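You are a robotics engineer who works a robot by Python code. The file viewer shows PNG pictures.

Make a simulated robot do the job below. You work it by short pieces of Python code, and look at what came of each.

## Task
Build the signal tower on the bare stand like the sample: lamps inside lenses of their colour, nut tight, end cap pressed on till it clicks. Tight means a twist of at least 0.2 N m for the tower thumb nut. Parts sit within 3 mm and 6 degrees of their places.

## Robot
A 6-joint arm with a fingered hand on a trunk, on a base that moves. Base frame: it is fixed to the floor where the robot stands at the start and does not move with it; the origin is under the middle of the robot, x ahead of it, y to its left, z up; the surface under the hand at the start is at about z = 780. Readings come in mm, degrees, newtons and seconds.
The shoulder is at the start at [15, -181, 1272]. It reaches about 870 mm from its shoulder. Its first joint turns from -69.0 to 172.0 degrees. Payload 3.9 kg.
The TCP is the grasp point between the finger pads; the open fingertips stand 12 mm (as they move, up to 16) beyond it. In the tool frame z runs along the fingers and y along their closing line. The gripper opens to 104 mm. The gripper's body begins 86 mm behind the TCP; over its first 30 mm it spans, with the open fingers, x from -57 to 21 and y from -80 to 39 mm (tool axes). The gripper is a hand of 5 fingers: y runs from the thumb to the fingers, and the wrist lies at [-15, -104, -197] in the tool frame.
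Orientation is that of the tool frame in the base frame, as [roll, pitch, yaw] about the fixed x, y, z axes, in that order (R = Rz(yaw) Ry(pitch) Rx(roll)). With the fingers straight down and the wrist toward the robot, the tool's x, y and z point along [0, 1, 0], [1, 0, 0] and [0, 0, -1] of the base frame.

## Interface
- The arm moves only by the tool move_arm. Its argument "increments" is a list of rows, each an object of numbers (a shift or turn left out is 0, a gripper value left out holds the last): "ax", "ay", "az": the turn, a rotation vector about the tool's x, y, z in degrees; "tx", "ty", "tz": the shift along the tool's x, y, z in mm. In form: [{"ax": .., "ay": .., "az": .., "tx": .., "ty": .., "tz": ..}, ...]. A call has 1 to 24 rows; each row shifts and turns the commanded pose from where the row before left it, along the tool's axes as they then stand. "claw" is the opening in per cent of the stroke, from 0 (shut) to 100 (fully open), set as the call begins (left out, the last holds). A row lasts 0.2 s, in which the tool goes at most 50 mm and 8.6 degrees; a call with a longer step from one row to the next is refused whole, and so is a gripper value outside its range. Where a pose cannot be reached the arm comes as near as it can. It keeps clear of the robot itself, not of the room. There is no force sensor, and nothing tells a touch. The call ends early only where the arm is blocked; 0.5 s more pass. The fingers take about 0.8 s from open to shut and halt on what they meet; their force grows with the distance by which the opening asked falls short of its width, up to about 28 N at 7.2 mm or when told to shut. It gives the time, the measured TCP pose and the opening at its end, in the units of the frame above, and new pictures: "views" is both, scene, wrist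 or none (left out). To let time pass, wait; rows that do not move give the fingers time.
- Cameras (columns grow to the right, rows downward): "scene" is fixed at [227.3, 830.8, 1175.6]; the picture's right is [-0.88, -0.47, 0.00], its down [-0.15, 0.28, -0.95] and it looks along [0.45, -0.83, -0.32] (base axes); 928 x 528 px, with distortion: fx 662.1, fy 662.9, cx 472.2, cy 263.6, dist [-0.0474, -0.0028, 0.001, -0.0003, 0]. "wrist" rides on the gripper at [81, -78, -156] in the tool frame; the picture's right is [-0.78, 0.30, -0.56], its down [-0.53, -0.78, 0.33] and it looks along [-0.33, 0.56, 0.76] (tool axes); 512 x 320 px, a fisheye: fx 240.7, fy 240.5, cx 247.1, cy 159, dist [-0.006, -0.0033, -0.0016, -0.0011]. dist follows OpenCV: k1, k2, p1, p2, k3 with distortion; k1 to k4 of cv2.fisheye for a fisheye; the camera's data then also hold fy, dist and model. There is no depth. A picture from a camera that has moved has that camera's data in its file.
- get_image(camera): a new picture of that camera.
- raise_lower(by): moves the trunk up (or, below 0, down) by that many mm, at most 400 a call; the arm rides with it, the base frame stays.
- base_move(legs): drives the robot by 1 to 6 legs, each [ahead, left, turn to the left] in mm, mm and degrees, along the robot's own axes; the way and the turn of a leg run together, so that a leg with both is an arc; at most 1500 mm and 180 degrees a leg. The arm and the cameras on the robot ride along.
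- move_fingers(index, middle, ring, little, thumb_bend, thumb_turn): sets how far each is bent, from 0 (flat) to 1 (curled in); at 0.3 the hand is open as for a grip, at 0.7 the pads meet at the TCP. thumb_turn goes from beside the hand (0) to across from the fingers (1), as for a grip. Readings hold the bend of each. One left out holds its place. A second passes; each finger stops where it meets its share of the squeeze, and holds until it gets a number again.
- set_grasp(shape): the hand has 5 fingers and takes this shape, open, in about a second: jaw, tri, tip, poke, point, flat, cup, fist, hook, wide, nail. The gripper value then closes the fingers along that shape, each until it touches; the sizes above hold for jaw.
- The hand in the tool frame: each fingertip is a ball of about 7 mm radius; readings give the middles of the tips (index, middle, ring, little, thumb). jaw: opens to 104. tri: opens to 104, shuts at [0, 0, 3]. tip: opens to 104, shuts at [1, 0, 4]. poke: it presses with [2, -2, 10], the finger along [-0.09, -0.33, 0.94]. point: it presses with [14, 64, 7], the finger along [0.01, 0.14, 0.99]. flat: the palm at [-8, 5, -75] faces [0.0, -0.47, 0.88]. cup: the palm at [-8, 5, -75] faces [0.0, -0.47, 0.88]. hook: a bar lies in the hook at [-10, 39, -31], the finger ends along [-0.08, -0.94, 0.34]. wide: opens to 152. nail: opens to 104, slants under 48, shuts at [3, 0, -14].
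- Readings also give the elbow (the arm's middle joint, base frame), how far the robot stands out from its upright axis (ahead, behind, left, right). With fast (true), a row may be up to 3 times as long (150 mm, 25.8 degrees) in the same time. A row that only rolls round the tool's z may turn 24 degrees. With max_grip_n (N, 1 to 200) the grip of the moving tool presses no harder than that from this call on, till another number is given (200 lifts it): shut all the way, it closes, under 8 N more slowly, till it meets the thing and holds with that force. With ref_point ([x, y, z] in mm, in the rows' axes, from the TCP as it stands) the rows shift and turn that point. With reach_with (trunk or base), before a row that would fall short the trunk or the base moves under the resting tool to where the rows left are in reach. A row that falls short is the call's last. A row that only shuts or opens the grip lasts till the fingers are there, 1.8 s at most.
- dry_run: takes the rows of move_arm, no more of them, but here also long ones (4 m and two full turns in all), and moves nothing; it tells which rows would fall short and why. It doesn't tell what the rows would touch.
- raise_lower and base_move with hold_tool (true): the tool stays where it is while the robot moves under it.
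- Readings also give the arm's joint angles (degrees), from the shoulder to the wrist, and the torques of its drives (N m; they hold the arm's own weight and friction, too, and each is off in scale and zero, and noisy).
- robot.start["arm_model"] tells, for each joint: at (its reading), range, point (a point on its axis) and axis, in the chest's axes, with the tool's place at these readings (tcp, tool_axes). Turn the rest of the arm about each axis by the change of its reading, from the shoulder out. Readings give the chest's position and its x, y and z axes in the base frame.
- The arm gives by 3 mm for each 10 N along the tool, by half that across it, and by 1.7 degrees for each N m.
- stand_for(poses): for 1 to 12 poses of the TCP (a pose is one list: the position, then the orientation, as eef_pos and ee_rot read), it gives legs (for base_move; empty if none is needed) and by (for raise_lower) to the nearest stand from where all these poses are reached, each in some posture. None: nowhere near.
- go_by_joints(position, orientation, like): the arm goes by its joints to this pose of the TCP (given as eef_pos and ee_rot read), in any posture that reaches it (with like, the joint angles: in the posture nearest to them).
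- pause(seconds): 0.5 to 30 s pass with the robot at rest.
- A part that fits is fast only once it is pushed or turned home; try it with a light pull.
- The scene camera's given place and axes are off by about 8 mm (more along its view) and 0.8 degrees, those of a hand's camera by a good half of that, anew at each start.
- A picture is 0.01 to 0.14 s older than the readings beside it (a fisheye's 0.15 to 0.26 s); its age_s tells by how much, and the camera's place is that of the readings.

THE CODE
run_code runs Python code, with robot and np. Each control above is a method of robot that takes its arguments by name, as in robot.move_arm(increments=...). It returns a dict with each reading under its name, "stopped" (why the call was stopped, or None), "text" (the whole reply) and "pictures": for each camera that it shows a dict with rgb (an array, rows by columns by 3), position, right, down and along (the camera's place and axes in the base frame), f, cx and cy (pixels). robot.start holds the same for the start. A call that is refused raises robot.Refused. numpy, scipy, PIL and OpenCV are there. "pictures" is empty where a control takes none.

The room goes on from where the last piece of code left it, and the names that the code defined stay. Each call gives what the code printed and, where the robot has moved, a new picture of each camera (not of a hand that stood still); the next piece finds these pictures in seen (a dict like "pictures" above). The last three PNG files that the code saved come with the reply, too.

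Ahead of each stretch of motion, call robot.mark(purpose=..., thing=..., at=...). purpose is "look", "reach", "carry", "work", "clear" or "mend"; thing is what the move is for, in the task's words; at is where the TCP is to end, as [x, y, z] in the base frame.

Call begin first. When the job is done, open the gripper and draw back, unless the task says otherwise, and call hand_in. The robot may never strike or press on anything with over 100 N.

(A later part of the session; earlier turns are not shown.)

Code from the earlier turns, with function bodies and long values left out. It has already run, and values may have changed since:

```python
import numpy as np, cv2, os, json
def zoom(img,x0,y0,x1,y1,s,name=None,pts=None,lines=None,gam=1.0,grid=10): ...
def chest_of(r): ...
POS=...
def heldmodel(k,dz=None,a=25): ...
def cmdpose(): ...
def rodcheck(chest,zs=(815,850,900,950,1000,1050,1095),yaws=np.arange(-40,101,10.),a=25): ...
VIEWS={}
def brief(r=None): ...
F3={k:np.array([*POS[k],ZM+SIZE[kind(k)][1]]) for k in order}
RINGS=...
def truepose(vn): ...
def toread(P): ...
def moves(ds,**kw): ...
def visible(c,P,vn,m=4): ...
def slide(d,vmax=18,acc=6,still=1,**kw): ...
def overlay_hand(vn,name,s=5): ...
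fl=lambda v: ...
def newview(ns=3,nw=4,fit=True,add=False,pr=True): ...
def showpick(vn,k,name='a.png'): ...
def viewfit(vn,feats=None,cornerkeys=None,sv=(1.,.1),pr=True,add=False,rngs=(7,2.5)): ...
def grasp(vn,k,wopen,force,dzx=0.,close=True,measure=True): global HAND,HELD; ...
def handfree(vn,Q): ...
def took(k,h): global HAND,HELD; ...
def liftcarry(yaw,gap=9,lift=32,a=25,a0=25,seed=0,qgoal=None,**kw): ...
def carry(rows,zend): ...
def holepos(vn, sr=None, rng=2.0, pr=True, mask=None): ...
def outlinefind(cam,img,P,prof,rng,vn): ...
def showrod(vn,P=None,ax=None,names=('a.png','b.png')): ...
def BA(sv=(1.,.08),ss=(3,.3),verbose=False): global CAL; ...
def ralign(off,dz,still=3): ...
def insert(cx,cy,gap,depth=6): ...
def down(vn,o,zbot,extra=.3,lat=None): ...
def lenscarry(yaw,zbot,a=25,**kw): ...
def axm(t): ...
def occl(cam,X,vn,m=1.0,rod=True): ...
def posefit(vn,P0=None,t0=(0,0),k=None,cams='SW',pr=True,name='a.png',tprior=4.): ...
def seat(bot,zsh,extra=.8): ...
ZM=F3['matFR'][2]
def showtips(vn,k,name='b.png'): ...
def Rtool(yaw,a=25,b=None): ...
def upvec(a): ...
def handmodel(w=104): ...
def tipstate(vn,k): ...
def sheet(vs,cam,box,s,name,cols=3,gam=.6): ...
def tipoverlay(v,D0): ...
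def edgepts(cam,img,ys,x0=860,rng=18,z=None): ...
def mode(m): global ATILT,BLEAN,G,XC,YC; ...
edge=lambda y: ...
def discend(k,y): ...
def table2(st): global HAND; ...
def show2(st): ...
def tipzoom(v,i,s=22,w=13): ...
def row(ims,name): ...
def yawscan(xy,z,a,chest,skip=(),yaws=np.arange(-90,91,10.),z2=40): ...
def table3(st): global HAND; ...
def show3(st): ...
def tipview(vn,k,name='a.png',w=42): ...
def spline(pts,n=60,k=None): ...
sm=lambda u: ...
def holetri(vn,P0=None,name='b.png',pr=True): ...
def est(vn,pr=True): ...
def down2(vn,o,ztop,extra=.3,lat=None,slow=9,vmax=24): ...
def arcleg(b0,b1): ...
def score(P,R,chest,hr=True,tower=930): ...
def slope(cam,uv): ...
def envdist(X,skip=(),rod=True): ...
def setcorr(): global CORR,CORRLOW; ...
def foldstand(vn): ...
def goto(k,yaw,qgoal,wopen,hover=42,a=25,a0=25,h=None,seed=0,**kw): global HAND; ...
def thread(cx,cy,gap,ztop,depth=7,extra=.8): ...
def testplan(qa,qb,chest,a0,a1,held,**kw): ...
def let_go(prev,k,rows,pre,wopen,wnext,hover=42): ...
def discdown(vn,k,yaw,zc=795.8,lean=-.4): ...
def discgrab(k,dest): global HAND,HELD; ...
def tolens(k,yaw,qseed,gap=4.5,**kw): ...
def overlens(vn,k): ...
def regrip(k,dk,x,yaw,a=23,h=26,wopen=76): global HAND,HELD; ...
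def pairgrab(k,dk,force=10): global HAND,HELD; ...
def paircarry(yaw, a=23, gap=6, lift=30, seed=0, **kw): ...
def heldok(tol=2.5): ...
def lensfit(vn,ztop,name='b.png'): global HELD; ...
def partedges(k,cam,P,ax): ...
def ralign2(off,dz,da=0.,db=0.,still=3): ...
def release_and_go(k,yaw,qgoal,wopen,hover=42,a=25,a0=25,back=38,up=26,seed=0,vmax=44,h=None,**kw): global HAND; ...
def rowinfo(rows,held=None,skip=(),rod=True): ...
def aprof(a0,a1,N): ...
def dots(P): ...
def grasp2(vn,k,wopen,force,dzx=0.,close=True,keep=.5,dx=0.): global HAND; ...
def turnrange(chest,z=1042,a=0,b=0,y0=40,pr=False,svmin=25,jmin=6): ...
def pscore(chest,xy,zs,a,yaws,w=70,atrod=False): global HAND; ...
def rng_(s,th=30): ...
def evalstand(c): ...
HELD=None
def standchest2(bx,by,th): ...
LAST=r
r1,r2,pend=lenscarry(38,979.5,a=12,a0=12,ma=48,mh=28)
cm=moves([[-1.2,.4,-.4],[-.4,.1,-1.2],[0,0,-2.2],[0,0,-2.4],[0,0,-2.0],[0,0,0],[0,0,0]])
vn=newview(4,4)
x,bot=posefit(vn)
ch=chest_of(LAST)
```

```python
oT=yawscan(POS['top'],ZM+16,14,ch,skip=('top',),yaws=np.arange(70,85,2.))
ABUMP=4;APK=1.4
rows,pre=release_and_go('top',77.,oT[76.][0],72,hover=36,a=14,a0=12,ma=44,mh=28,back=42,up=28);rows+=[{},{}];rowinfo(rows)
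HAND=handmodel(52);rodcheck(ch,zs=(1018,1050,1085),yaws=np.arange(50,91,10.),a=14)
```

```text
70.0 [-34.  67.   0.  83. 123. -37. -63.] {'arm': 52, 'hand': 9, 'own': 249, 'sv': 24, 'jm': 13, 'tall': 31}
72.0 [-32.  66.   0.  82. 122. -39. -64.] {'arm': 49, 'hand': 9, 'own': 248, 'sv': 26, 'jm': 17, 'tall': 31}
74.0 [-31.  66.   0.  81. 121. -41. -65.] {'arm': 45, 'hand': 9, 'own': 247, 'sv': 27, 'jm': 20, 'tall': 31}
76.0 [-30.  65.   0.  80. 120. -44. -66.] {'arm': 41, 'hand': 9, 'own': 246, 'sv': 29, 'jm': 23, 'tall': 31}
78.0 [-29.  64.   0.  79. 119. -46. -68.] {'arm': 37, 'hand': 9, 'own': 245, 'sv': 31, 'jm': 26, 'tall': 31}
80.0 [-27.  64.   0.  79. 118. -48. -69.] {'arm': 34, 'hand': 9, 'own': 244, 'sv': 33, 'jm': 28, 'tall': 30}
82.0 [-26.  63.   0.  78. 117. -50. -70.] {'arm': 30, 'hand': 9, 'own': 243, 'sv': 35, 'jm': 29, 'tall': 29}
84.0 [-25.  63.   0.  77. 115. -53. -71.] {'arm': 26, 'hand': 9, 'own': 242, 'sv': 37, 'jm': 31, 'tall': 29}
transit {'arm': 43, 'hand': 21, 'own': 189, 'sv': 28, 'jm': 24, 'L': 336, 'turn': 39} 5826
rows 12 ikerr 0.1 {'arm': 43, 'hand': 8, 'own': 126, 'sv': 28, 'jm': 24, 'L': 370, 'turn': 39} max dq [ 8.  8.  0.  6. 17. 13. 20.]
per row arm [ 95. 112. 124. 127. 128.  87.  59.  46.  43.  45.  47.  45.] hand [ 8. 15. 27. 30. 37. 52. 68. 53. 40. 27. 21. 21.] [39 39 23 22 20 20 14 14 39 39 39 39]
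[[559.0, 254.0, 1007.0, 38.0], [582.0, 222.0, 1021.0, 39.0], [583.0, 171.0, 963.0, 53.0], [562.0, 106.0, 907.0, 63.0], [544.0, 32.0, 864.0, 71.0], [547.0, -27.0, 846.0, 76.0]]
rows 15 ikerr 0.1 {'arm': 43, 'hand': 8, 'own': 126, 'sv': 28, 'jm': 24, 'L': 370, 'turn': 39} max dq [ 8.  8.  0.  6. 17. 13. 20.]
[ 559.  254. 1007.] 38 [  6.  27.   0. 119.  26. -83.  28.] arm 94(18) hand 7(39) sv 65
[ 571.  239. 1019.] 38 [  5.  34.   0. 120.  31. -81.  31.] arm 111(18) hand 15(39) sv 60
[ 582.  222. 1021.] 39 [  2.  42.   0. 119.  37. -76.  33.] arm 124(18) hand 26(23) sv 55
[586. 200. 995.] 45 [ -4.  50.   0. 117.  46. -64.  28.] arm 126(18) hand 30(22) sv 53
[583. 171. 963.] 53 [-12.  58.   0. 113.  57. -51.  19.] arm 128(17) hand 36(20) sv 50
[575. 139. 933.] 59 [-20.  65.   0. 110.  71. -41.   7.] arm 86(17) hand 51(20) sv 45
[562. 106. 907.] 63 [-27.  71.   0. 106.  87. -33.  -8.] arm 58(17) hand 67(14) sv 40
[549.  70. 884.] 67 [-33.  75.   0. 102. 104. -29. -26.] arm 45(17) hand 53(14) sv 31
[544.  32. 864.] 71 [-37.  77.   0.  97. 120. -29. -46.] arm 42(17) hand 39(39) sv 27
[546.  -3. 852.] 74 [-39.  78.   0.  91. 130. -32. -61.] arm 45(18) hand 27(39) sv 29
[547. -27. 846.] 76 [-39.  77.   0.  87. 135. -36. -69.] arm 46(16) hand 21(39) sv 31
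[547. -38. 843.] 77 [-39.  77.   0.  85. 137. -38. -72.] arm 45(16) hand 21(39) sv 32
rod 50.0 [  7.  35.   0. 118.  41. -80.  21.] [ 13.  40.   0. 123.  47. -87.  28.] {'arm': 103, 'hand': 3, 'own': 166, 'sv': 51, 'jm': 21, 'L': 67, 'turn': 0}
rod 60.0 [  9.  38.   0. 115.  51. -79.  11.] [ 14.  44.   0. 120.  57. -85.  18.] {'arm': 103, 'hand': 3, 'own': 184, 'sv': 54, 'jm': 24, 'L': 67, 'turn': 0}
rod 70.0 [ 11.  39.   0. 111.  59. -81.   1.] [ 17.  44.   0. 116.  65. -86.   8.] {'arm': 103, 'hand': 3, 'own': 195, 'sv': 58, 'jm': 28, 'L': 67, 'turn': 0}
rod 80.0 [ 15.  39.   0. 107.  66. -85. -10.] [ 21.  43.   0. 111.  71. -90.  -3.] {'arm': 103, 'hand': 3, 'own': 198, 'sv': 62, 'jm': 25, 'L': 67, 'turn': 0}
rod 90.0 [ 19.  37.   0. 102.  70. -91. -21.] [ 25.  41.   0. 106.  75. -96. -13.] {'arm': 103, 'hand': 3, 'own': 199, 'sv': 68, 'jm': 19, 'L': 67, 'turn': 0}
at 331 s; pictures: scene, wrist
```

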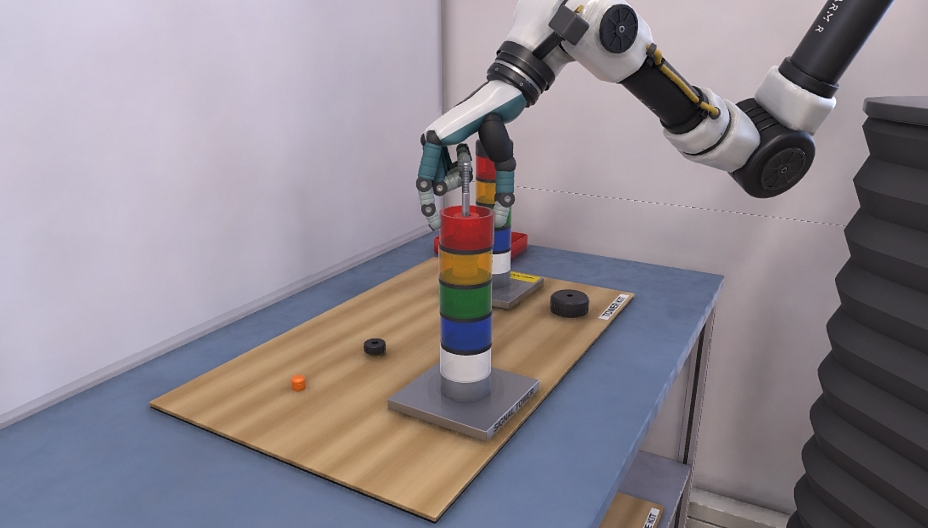

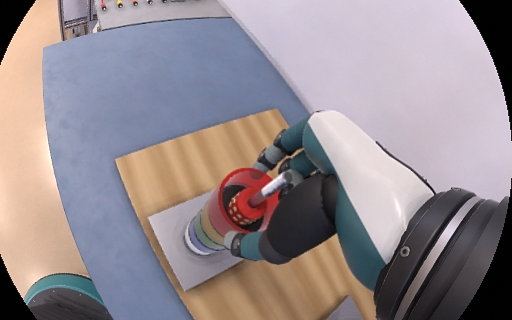

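```python
let_go('lensR','top',rows,pre,72,72,hover=36);HELD=None;ATILT=14;ABUMP=0;brief();vn=newview();showpick(vn,'top');print('true-cmd',toread(truepose(vn)[0])-cmdpose()[0],RINGS['top'],F3['top'])
```

```text
t 335.4 p [545.2 -37.8 840.3] yaw 77.0 up [ 0.24  0.   -0.97] w 73.3 tips [0.2, 43.1, 4.1] [-1.5, -44.0, 3.7] q [-40.1, 77.1, 0.0, 85.7, 136.9, -36.4, -72.5] tq [3.64, 13.21, -0.98, 0.93, 0.02, -0.08, 0.04]
v129 VX [ 0.22 -0.41  0.49  0.02 -0.03 -0.03] nut(-0.1,0.2) top(0.0,-0.0) stc1(-0.2,-0.1) stc3(0.1,0.0) stc4(-0.0,-0.0) matBL(-0.1,-0.2)
true-cmd [-0.87  0.43 -0.55] [(4.5, 0, 1)] [543.33 -38.18 814.28]
at 335 s; pictures: scene, wrist, a.png
```

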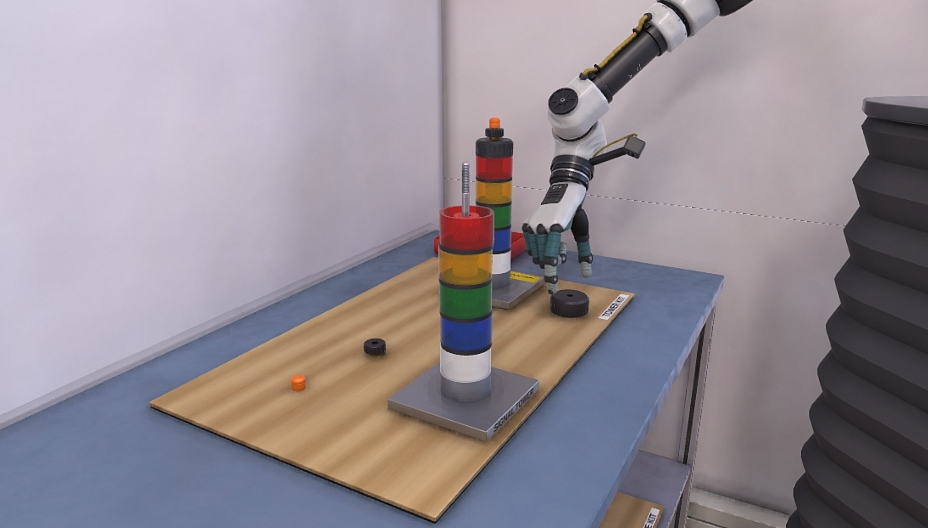

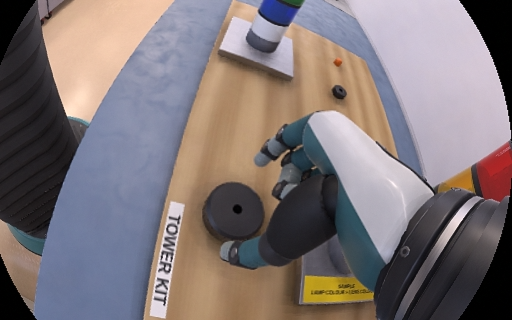

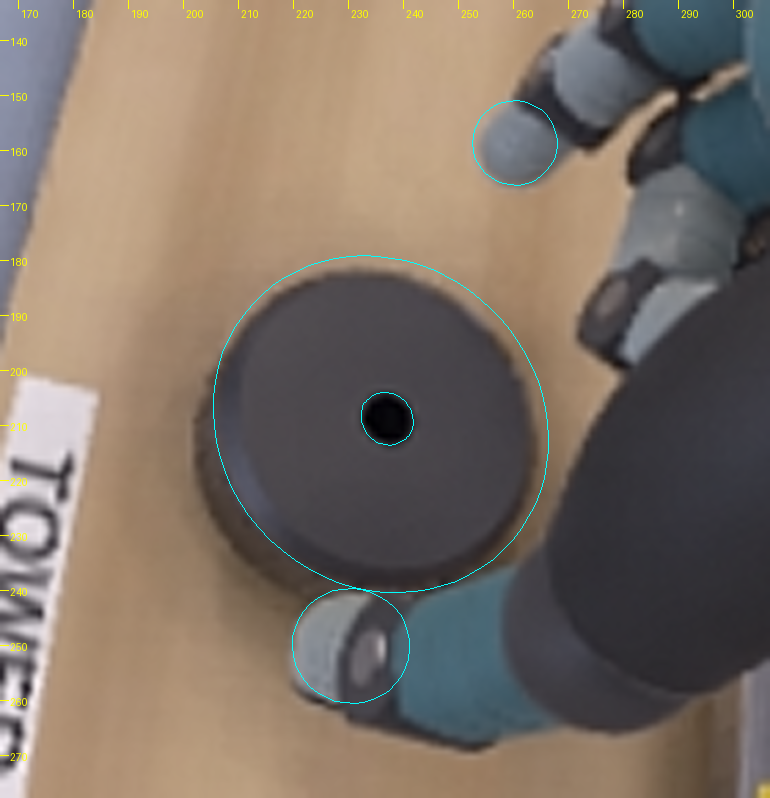

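```python
grasp2(vn,'top',73,14);vn=took('top',26.7)
ABUMP=4;APK=.65
rows,_=liftcarry(66,gap=9,lift=30,mh=28,ma=44,a=14,a0=14);rowinfo(rows,heldmodel('top',a=14));ABUMP=0
```

```text
seen-fit [0.04 0.06 0.  ]
err [-0.87  0.43 -0.55] down [  0.16   0.22 -35.18]
rows 4 ikerr 0.0 {'arm': 39, 'hand': 9, 'own': 247, 'sv': 35, 'jm': 28, 'L': 29, 'turn': 0} max dq [3. 4. 0. 2. 7. 2. 3.]
t 338.4 p [545.4 -36.4 805.7] yaw 77.0 up [ 0.24  0.   -0.97] w 48.2 tips [0.3, 31.0, 4.2] [-0.6, -33.0, 2.7] q [-30.3, 65.1, 0.0, 81.0, 119.6, -43.4, -66.9] tq [2.49, 13.54, -1.14, 2.04, 0.09, -0.01, 0.05]
v130 VX [ 1.26  0.21  0.32  0.02 -0.01 -0.05] nut(0.0,0.0) stc1(-0.1,-0.0) stc4(-0.3,0.1) matBL(0.1,-0.1)
held {'k': 'top', 'top': array([ 3.38, -0.67, -6.47]), 'h': 26.7, 'uv': array([250.  , 195.53]), 'vn': 'v130'} moved by [-0.38 -0.2   0.  ] pinch over mat 16.39245882185412
transit {'arm': 42, 'hand': 6, 'own': 212, 'sv': 28, 'jm': 26, 'L': 433, 'turn': 13} 7862
rows 14 ikerr 0.1 {'arm': 40, 'hand': 6, 'own': 212, 'sv': 28, 'jm': 26, 'L': 449, 'turn': 13} max dq [ 8. 11.  0.  6. 11. 11. 11.]
rows 9 ikerr 0.1 {'arm': 42, 'hand': 25, 'own': 238, 'sv': 28, 'jm': 26, 'L': 328, 'turn': 9} max dq [ 8. 11.  0.  5. 11. 11. 11.]
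[[547.0, -38.0, 817.0, 77.0], [540.0, -11.0, 846.0, 77.0], [530.0, 60.0, 885.0, 77.0], [547.0, 117.0, 946.0, 78.0], [563.0, 162.0, 1015.0, 77.0], [568.0, 204.0, 1089.0, 73.0], [559.0, 250.0, 1091.0, 67.0]]
rows 17 ikerr 0.1 {'arm': 40, 'hand': 6, 'own': 212, 'sv': 28, 'jm': 26, 'L': 449, 'turn': 13} max dq [ 8. 11.  0.  6. 11. 11. 11.]
[547. -38. 817.] 77 [-33.  69.   0.  82. 124. -42. -68.] arm 39(16) hand 8(45) sv 45
[547. -37. 837.] 77 [-38.  76.   0.  85. 134. -38. -71.] arm 43(16) hand 27(45) sv 34
[540. -11. 846.] 77 [-39.  77.   0.  90. 131. -35. -64.] arm 48(18) hand 36(45) sv 31
[531.  25. 862.] 77 [-38.  78.   0.  97. 124. -32. -54.] arm 42(17) hand 51(45) sv 28
[530.  60. 885.] 77 [-34.  78.   0. 102. 116. -33. -42.] arm 43(17) hand 54(14) sv 27
[537.  90. 914.] 77 [-29.  78.   0. 105. 109. -37. -33.] arm 49(17) hand 64(14) sv 27
[547. 117. 946.] 78 [-23.  77.   0. 107. 104. -41. -25.] arm 69(17) hand 59(20) sv 27
[556. 141. 979.] 77 [-17.  76.   0. 109.  99. -46. -18.] arm 99(17) hand 36(20) sv 27
[ 563.  162. 1015.] 77 [-10.  75.   0. 111.  95. -52. -11.] arm 125(7) hand 28(23) sv 27
[ 567.  182. 1053.] 75 [ -3.  73.   0. 113.  91. -58.  -4.] arm 133(7) hand 32(22) sv 29
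[ 568.  204. 1089.] 73 [  6.  67.   0. 116.  85. -68.   4.] arm 149(7) hand 27(42) sv 33
[ 563.  232. 1103.] 70 [ 13.  56.   0. 118.  73. -79.  11.] arm 187(7) hand 24(42) sv 44
[ 559.  250. 1091.] 67 [ 15.  47.   0. 118.  65. -84.  12.] arm 169(18) hand 13(40) sv 52
[ 557.  257. 1083.] 66 [ 16.  44.   0. 118.  62. -86.  12.] arm 159(18) hand 5(40) sv 56
at 338 s; pictures: scene, wrist, a.png
```

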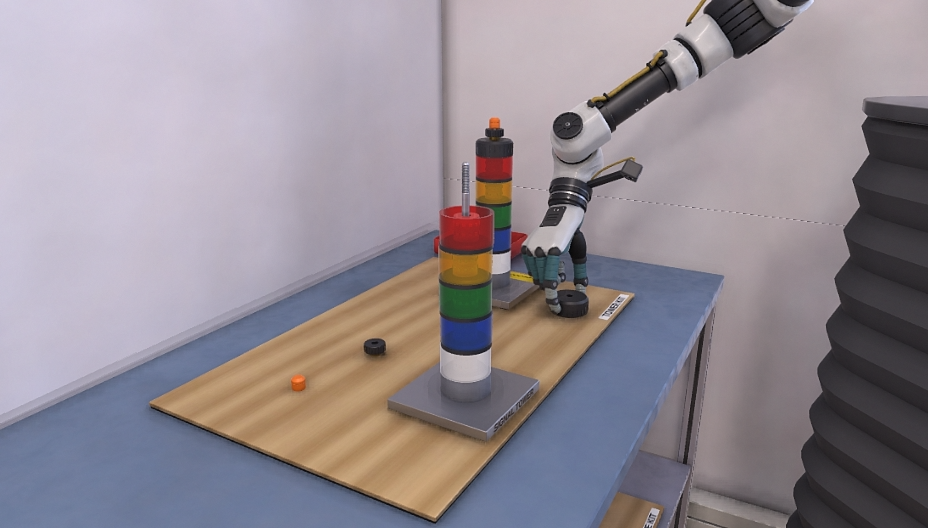

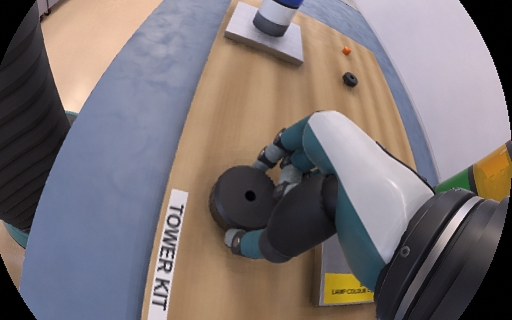

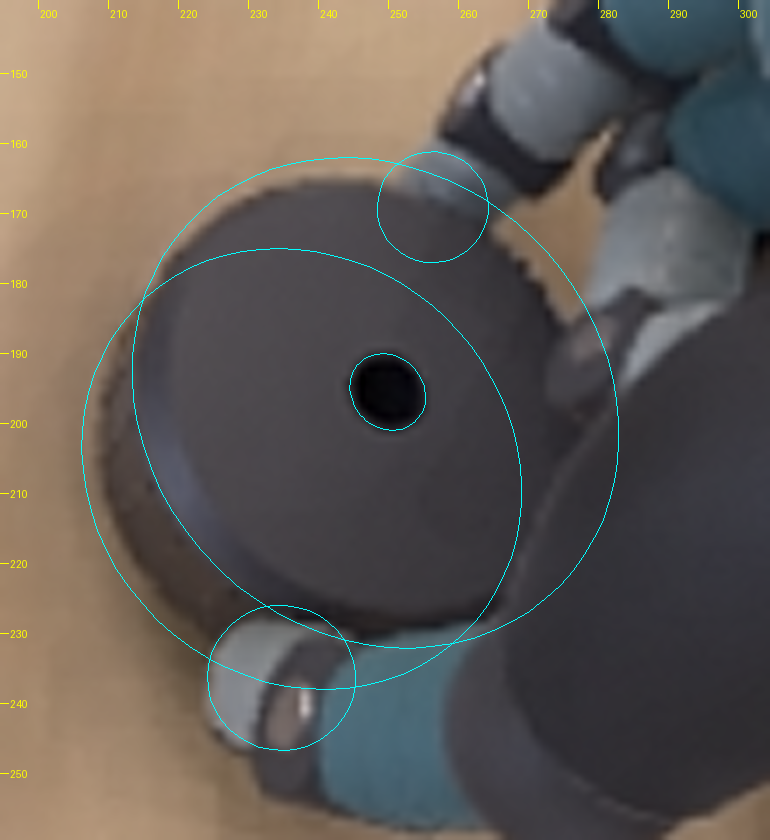

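```python
carry(rows,1021);vn=newview(4,4);heldok();Q=est(vn);o=Q-F3['rodtop'];print('OFFSET',o[:2],'gap %.1f'%(o[2]-HELD['h']),'cmd-true',cmdpose()[0]-truepose(vn)[0]);x,bot=posefit(vn,P0=Q)
```

```text
t 341.9 p [ 555.9  256.4 1084.4] yaw 65.9 up [ 0.24  0.01 -0.97] w 47.7 tips [0.3, 31.0, 4.2] [-0.6, -33.0, 2.7] q [14.5, 45.1, 0.0, 118.4, 62.1, -84.1, 12.7] tq [10.63, 9.38, -0.6, 4.63, -0.55, 0.63, 0.01]
v131 VX [ 0.02  0.15 -0.75  0.01  0.02  0.03] nut(2.2,2.8) stc1(-0.1,-0.3) stc3(-0.3,-0.0) stc4(-0.0,-0.4) matFL(-0.2,-0.1)
in hand [ 0.25 -0.15] 14.453216544215758 47.7
v131 hole-rod [-0.02 -1.14 36.41] res [-0.05  0.03 -0.07 -0.04] uv [250.26 195.38] [466.06 125.01] tool [ 3.38 -0.61 -6.71]
OFFSET [-0.02 -1.14] gap 9.7 cmd-true [ 0.63  1.43 -0.37]
v131 top-rod [-0.3  -0.76] z 1091.2 bottom-rod [ 0.13 -1.92] z 1064.5 tilt [-2.5  -0.91] tool [ 3.75 -0.38 -6.49] score 22.78
at 342 s; pictures: scene, wrist, b.png, a.png
```

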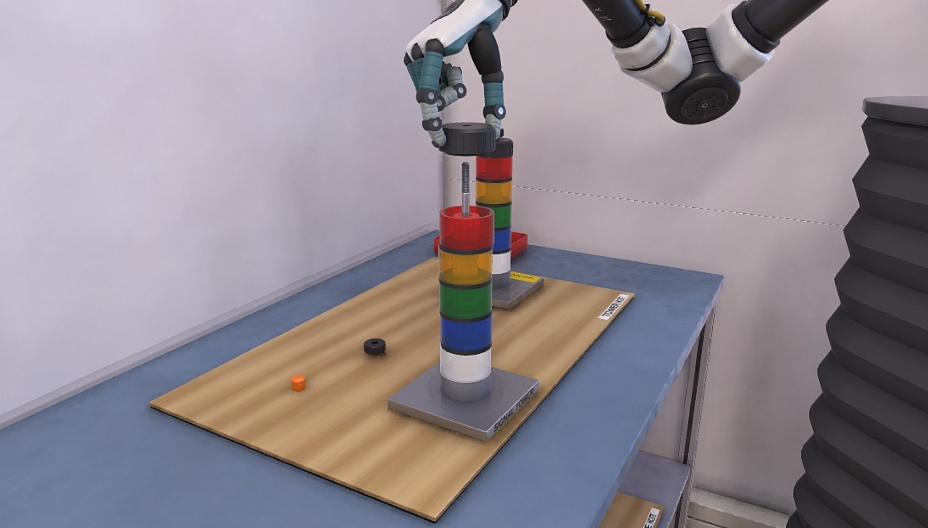

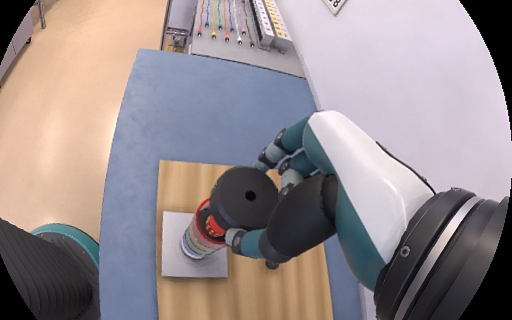

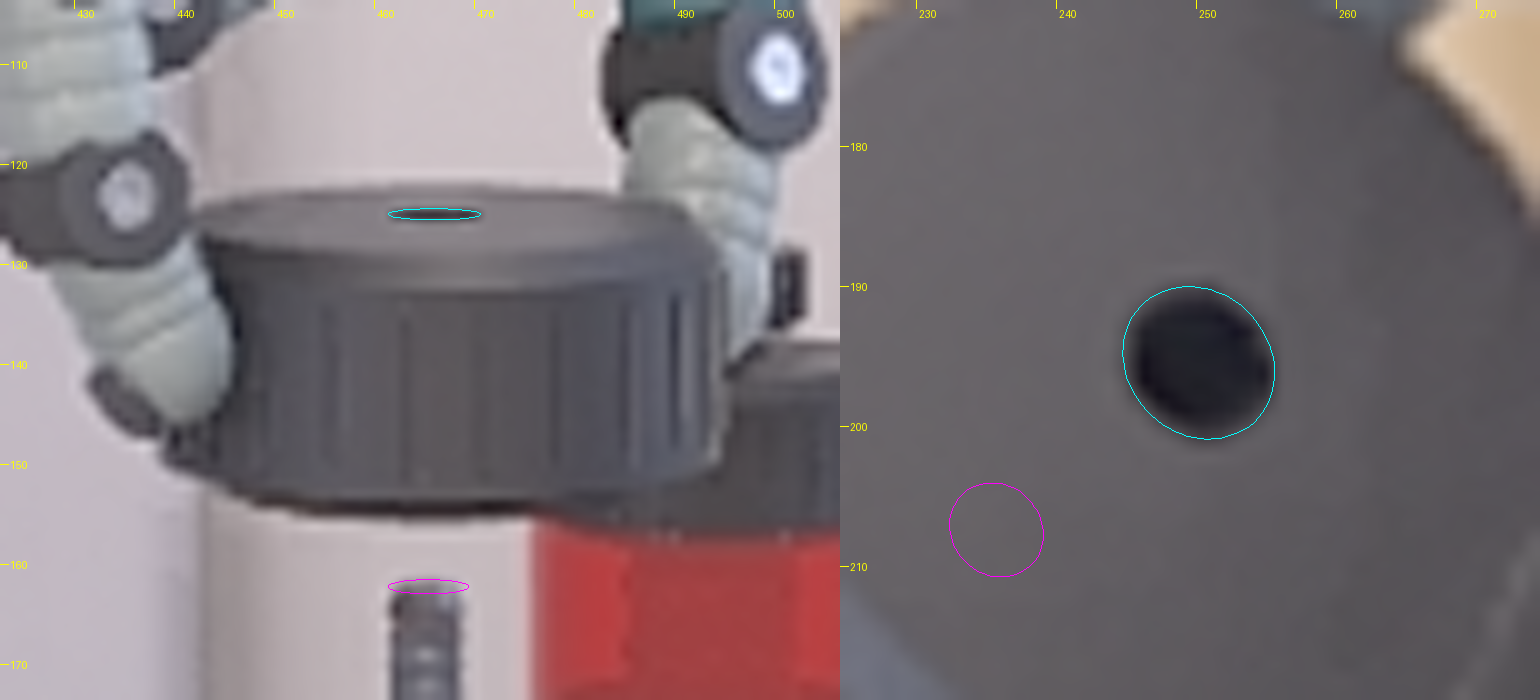

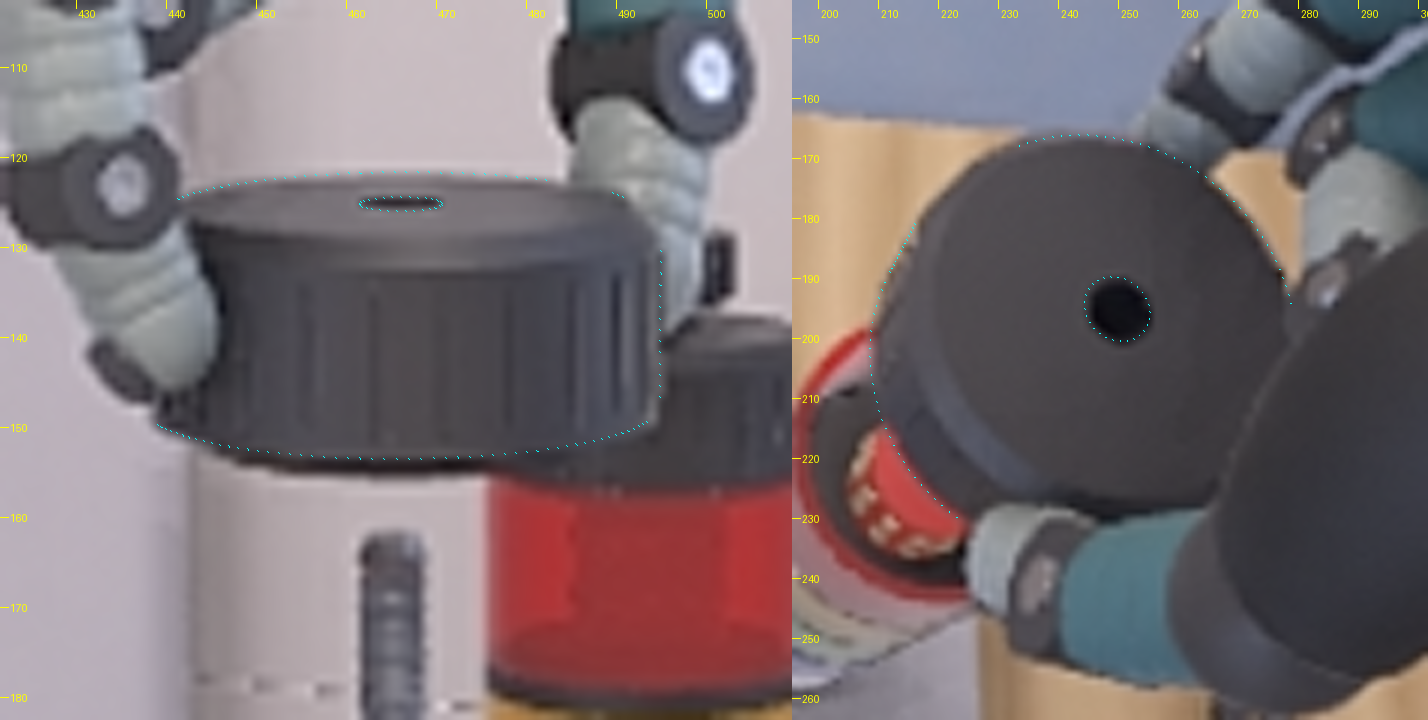

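```python
vn,o=ralign2([.1,-.6],-6.6);x,bot=posefit(vn,P0=F3['rodtop']+o)
```

```text
v132 VX [ 1.19 -0.42  0.24 -0.03 -0.1  -0.08] nut(-0.3,-1.7) stc1(0.3,0.4) stc3(-0.1,-0.1) stc4(-0.1,0.2) matFL(-0.1,0.1)
v132 hole-rod [ 0.23 -0.26 28.77] res [ 0.03 -0.02  0.04  0.02] uv [250.25 195.48] [465.29 132.92] tool [ 2.66  0.05 -5.49]
OFFSET [ 0.23 -0.26] gap 2.1 cmd-true [ 0.92  1.6  -0.68]
v132 top-rod [-0.57  0.83] z 1083.6 bottom-rod [ 0.35 -1.14] z 1057.0 tilt [-4.23 -1.97] tool [ 3.79  0.71 -5.17] score 23.08
at 343 s; pictures: scene, wrist, b.png, a.png
```

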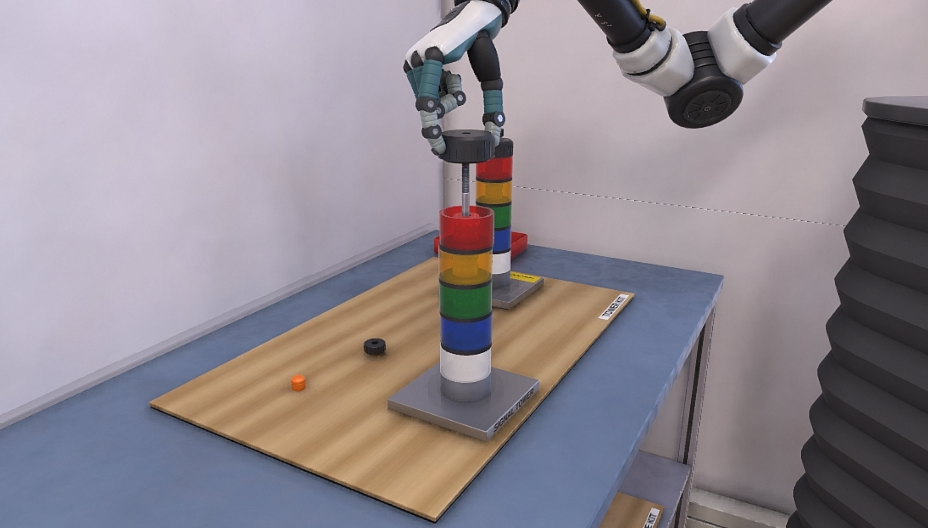

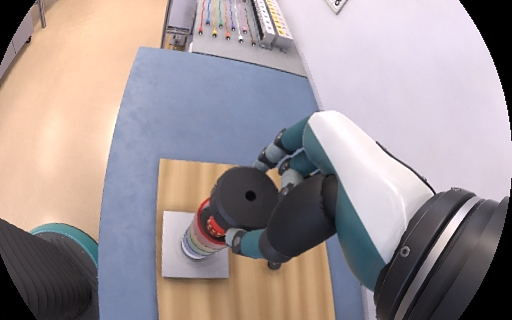

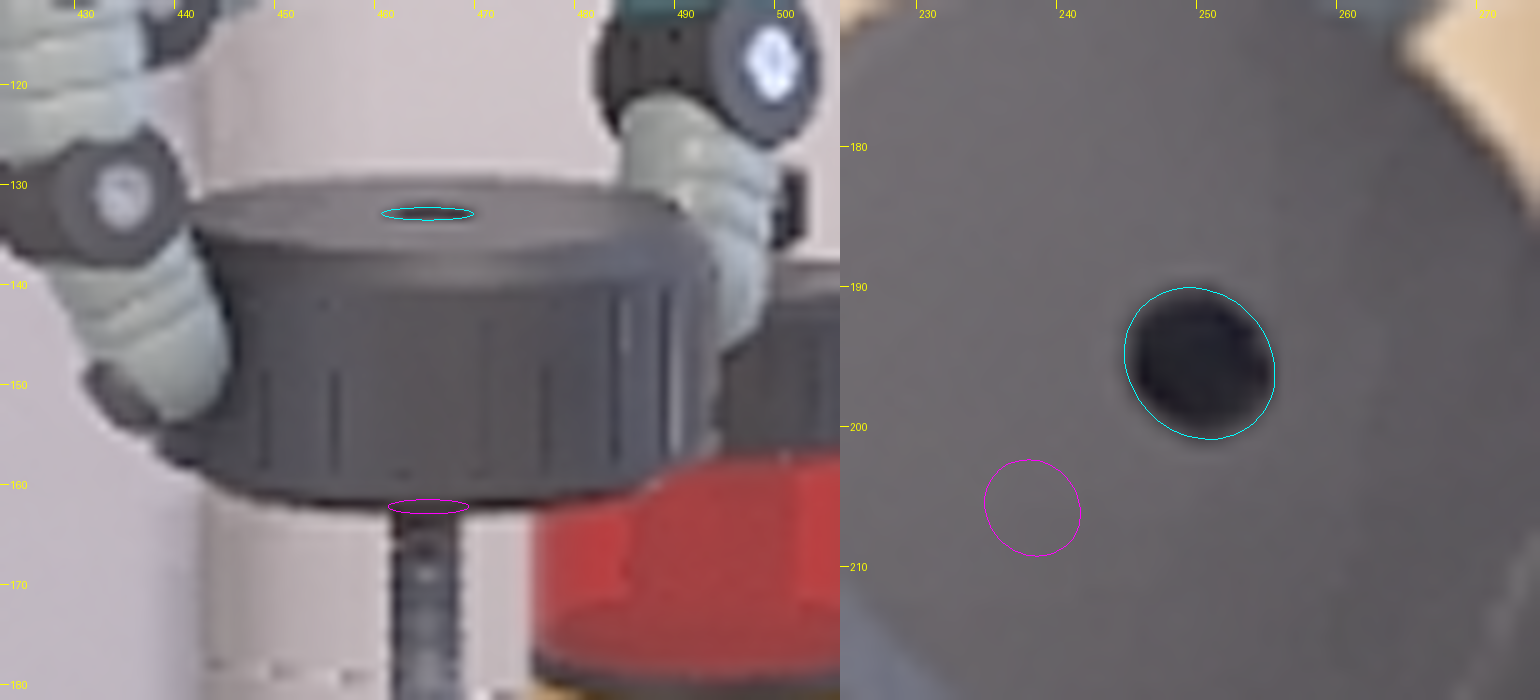

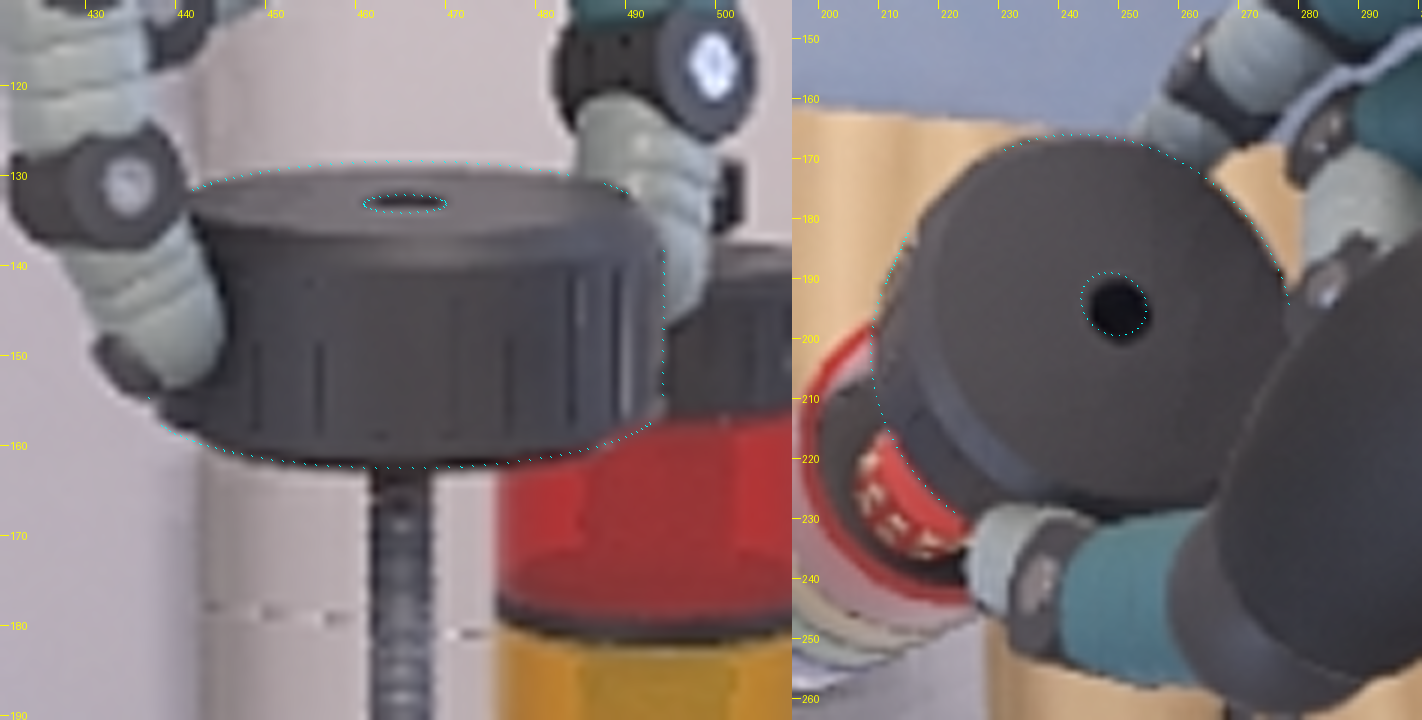

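```python
vn,o,cm=insert(-.15,.1,2.3,depth=8);p,R=truepose(vn);d=R.T@(F3['rodtop']+o-p)-HELD['top'];print('shift in hand',d)
```

```text
v133 VX [ 1.08 -0.03 -0.38  0.01 -0.03 -0.07] nut(0.5,-1.6) stc1(-0.2,0.5) stc3(-0.2,-0.1) stc4(-0.3,0.1) matFL(-0.1,0.4)
v133 hole-rod [ 0.58  0.05 18.38] res [ 0.38 -0.21  0.49  0.26] uv [250.35 195.93] [464.38 143.33] tool [ 2.65 -0.4  -6.34]
OFFSET [0.58 0.05] gap -8.3 hand sank 11.2 cmd-true [0.47 0.72 0.18]
t 344.6 p [ 556.7  257.7 1067.3] yaw 65.9 up [ 0.24  0.01 -0.97] w 47.2 tips [0.3, 31.0, 4.2] [-0.9, -33.0, 2.4] q [13.4, 43.0, 0.0, 117.1, 60.1, -83.4, 10.7] tq [10.36, 8.96, -0.62, 5.36, -0.56, 0.71, 0.12]
shift in hand [-0.73  0.27  0.13]
at 345 s; pictures: scene, wrist, b.png, a.png
```

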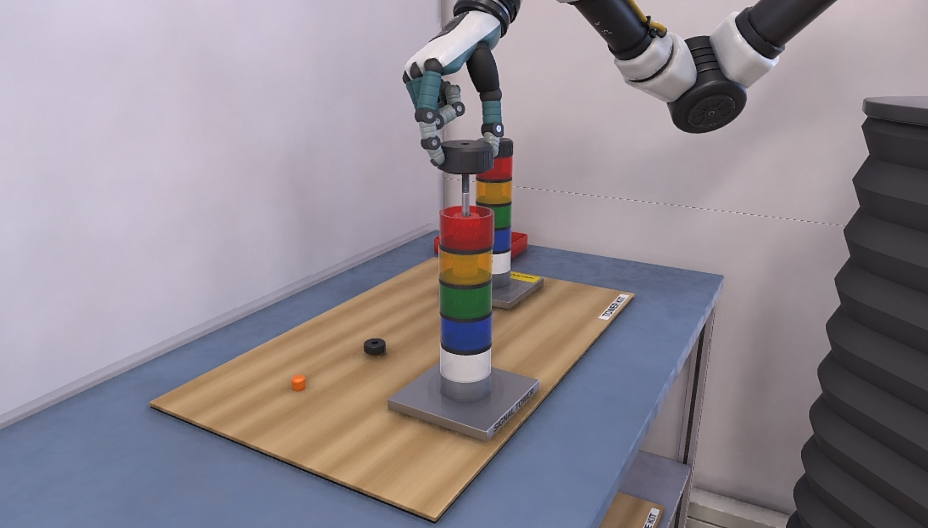

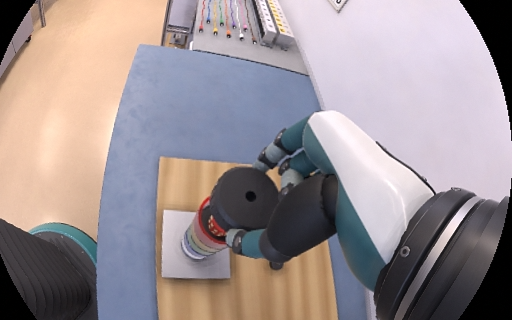

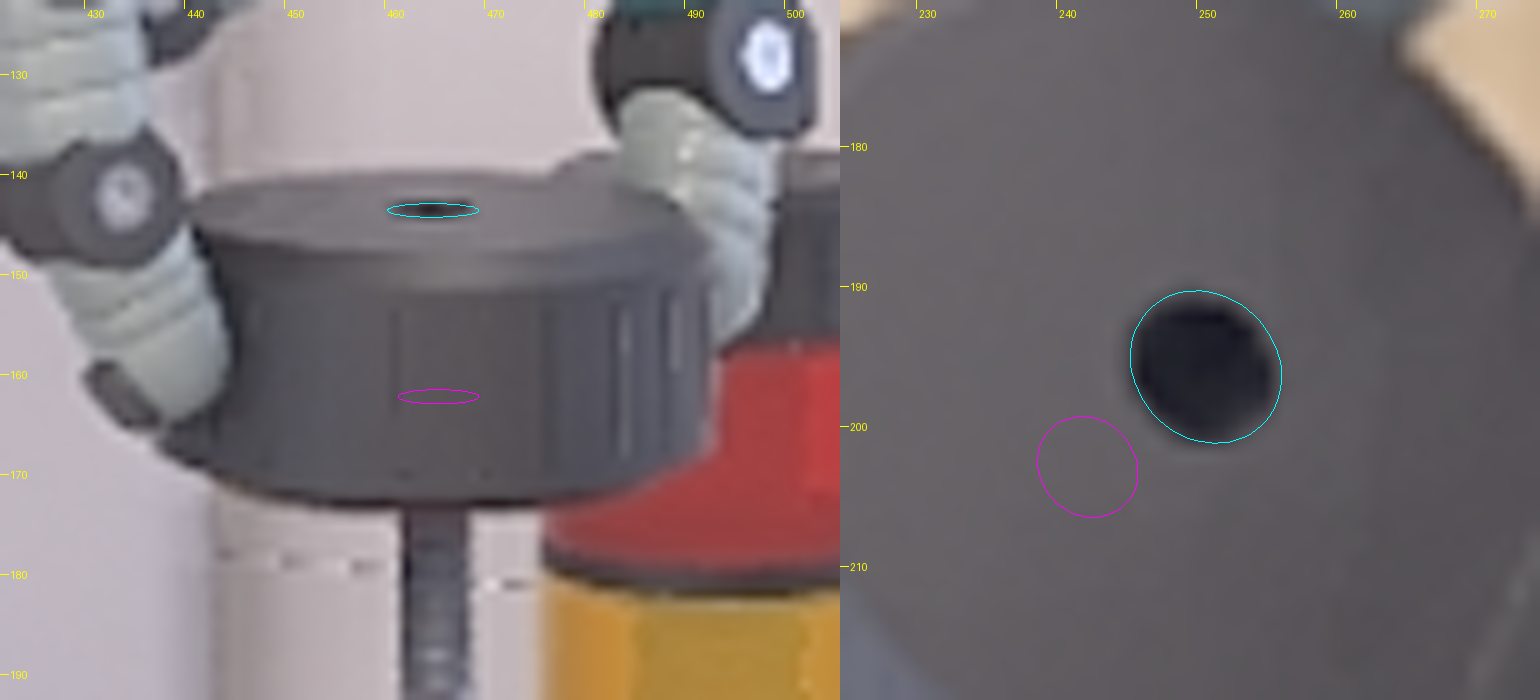

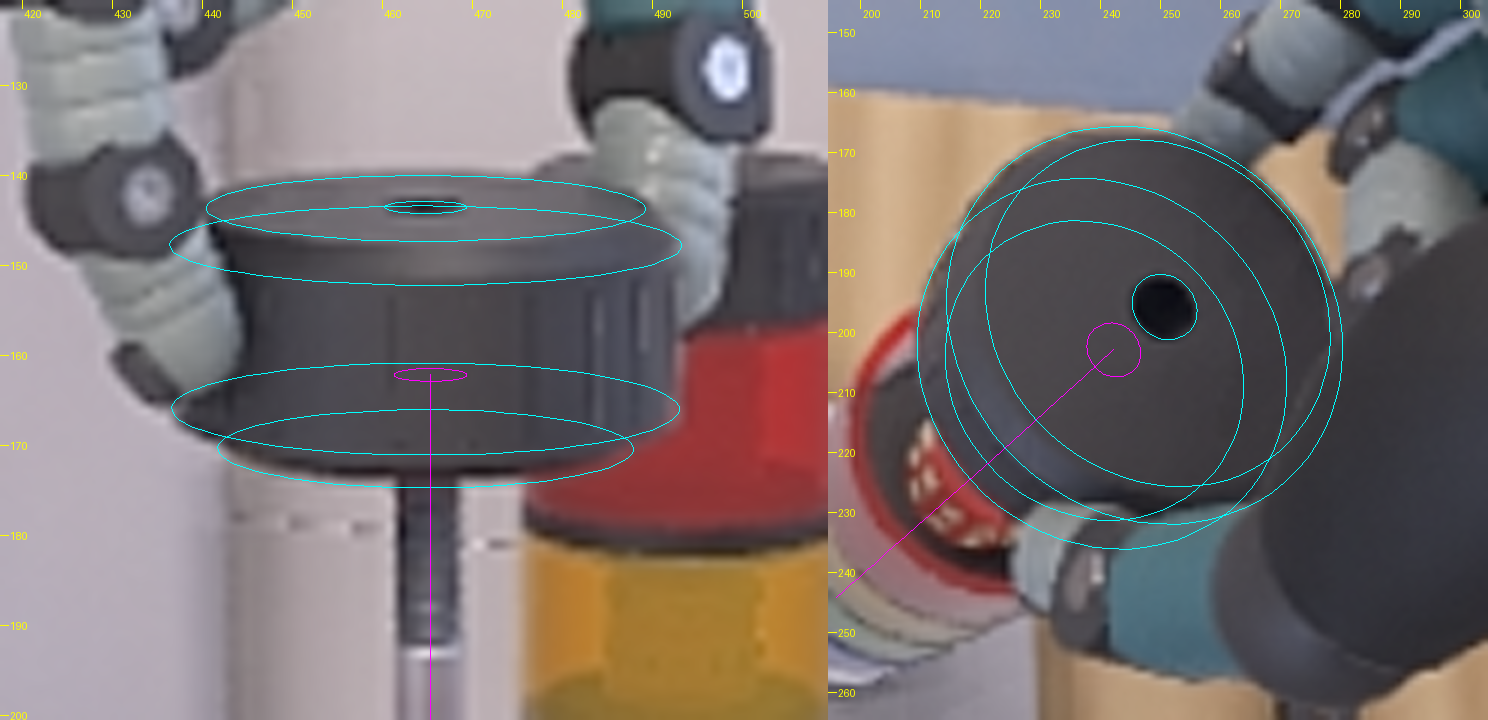

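```python
vn=down2(vn,o,1027.8,extra=.8,lat=np.array([-.4,-.1]),slow=10)
zoom(VIEWS[vn]['S']['fl'],420,110,530,260,7,'c.png',gam=.7)
```

```text
rows 7 ikerr 0.2 {'arm': 104, 'hand': 208, 'own': 193, 'sv': 59, 'jm': 28, 'L': 40, 'turn': 0} max dq [1. 1. 0. 1. 1. 1. 1.]
t 346.7 p [ 557.2  257.3 1021.1] yaw 65.9 up [ 0.24  0.   -0.97] w 47.2 tips [0.3, 31.0, 4.2] [-0.9, -33.0, 2.4] q [10.1, 38.6, 0.0, 113.7, 55.7, -80.5, 5.7] tq [9.64, 8.29, -0.9, 4.73, -0.45, 0.44, 0.04]
v134 VX [ 0.9  -0.18 -0.62 -0.01 -0.02 -0.03] nut(0.4,-0.2) stc1(-0.3,0.4) stc3(-0.2,-0.0) stc4(-0.2,-0.1) matFL(-0.1,0.0)
top of part by hand [  -0.53    0.82 1028.35] should be 1027.8 cmd-true [ 0.47 -0.08 -0.92] rod [np.float64(-0.35), np.float64(0.9), np.float64(0.6)]
at 347 s; pictures: scene, wrist, a.png, c.png
```

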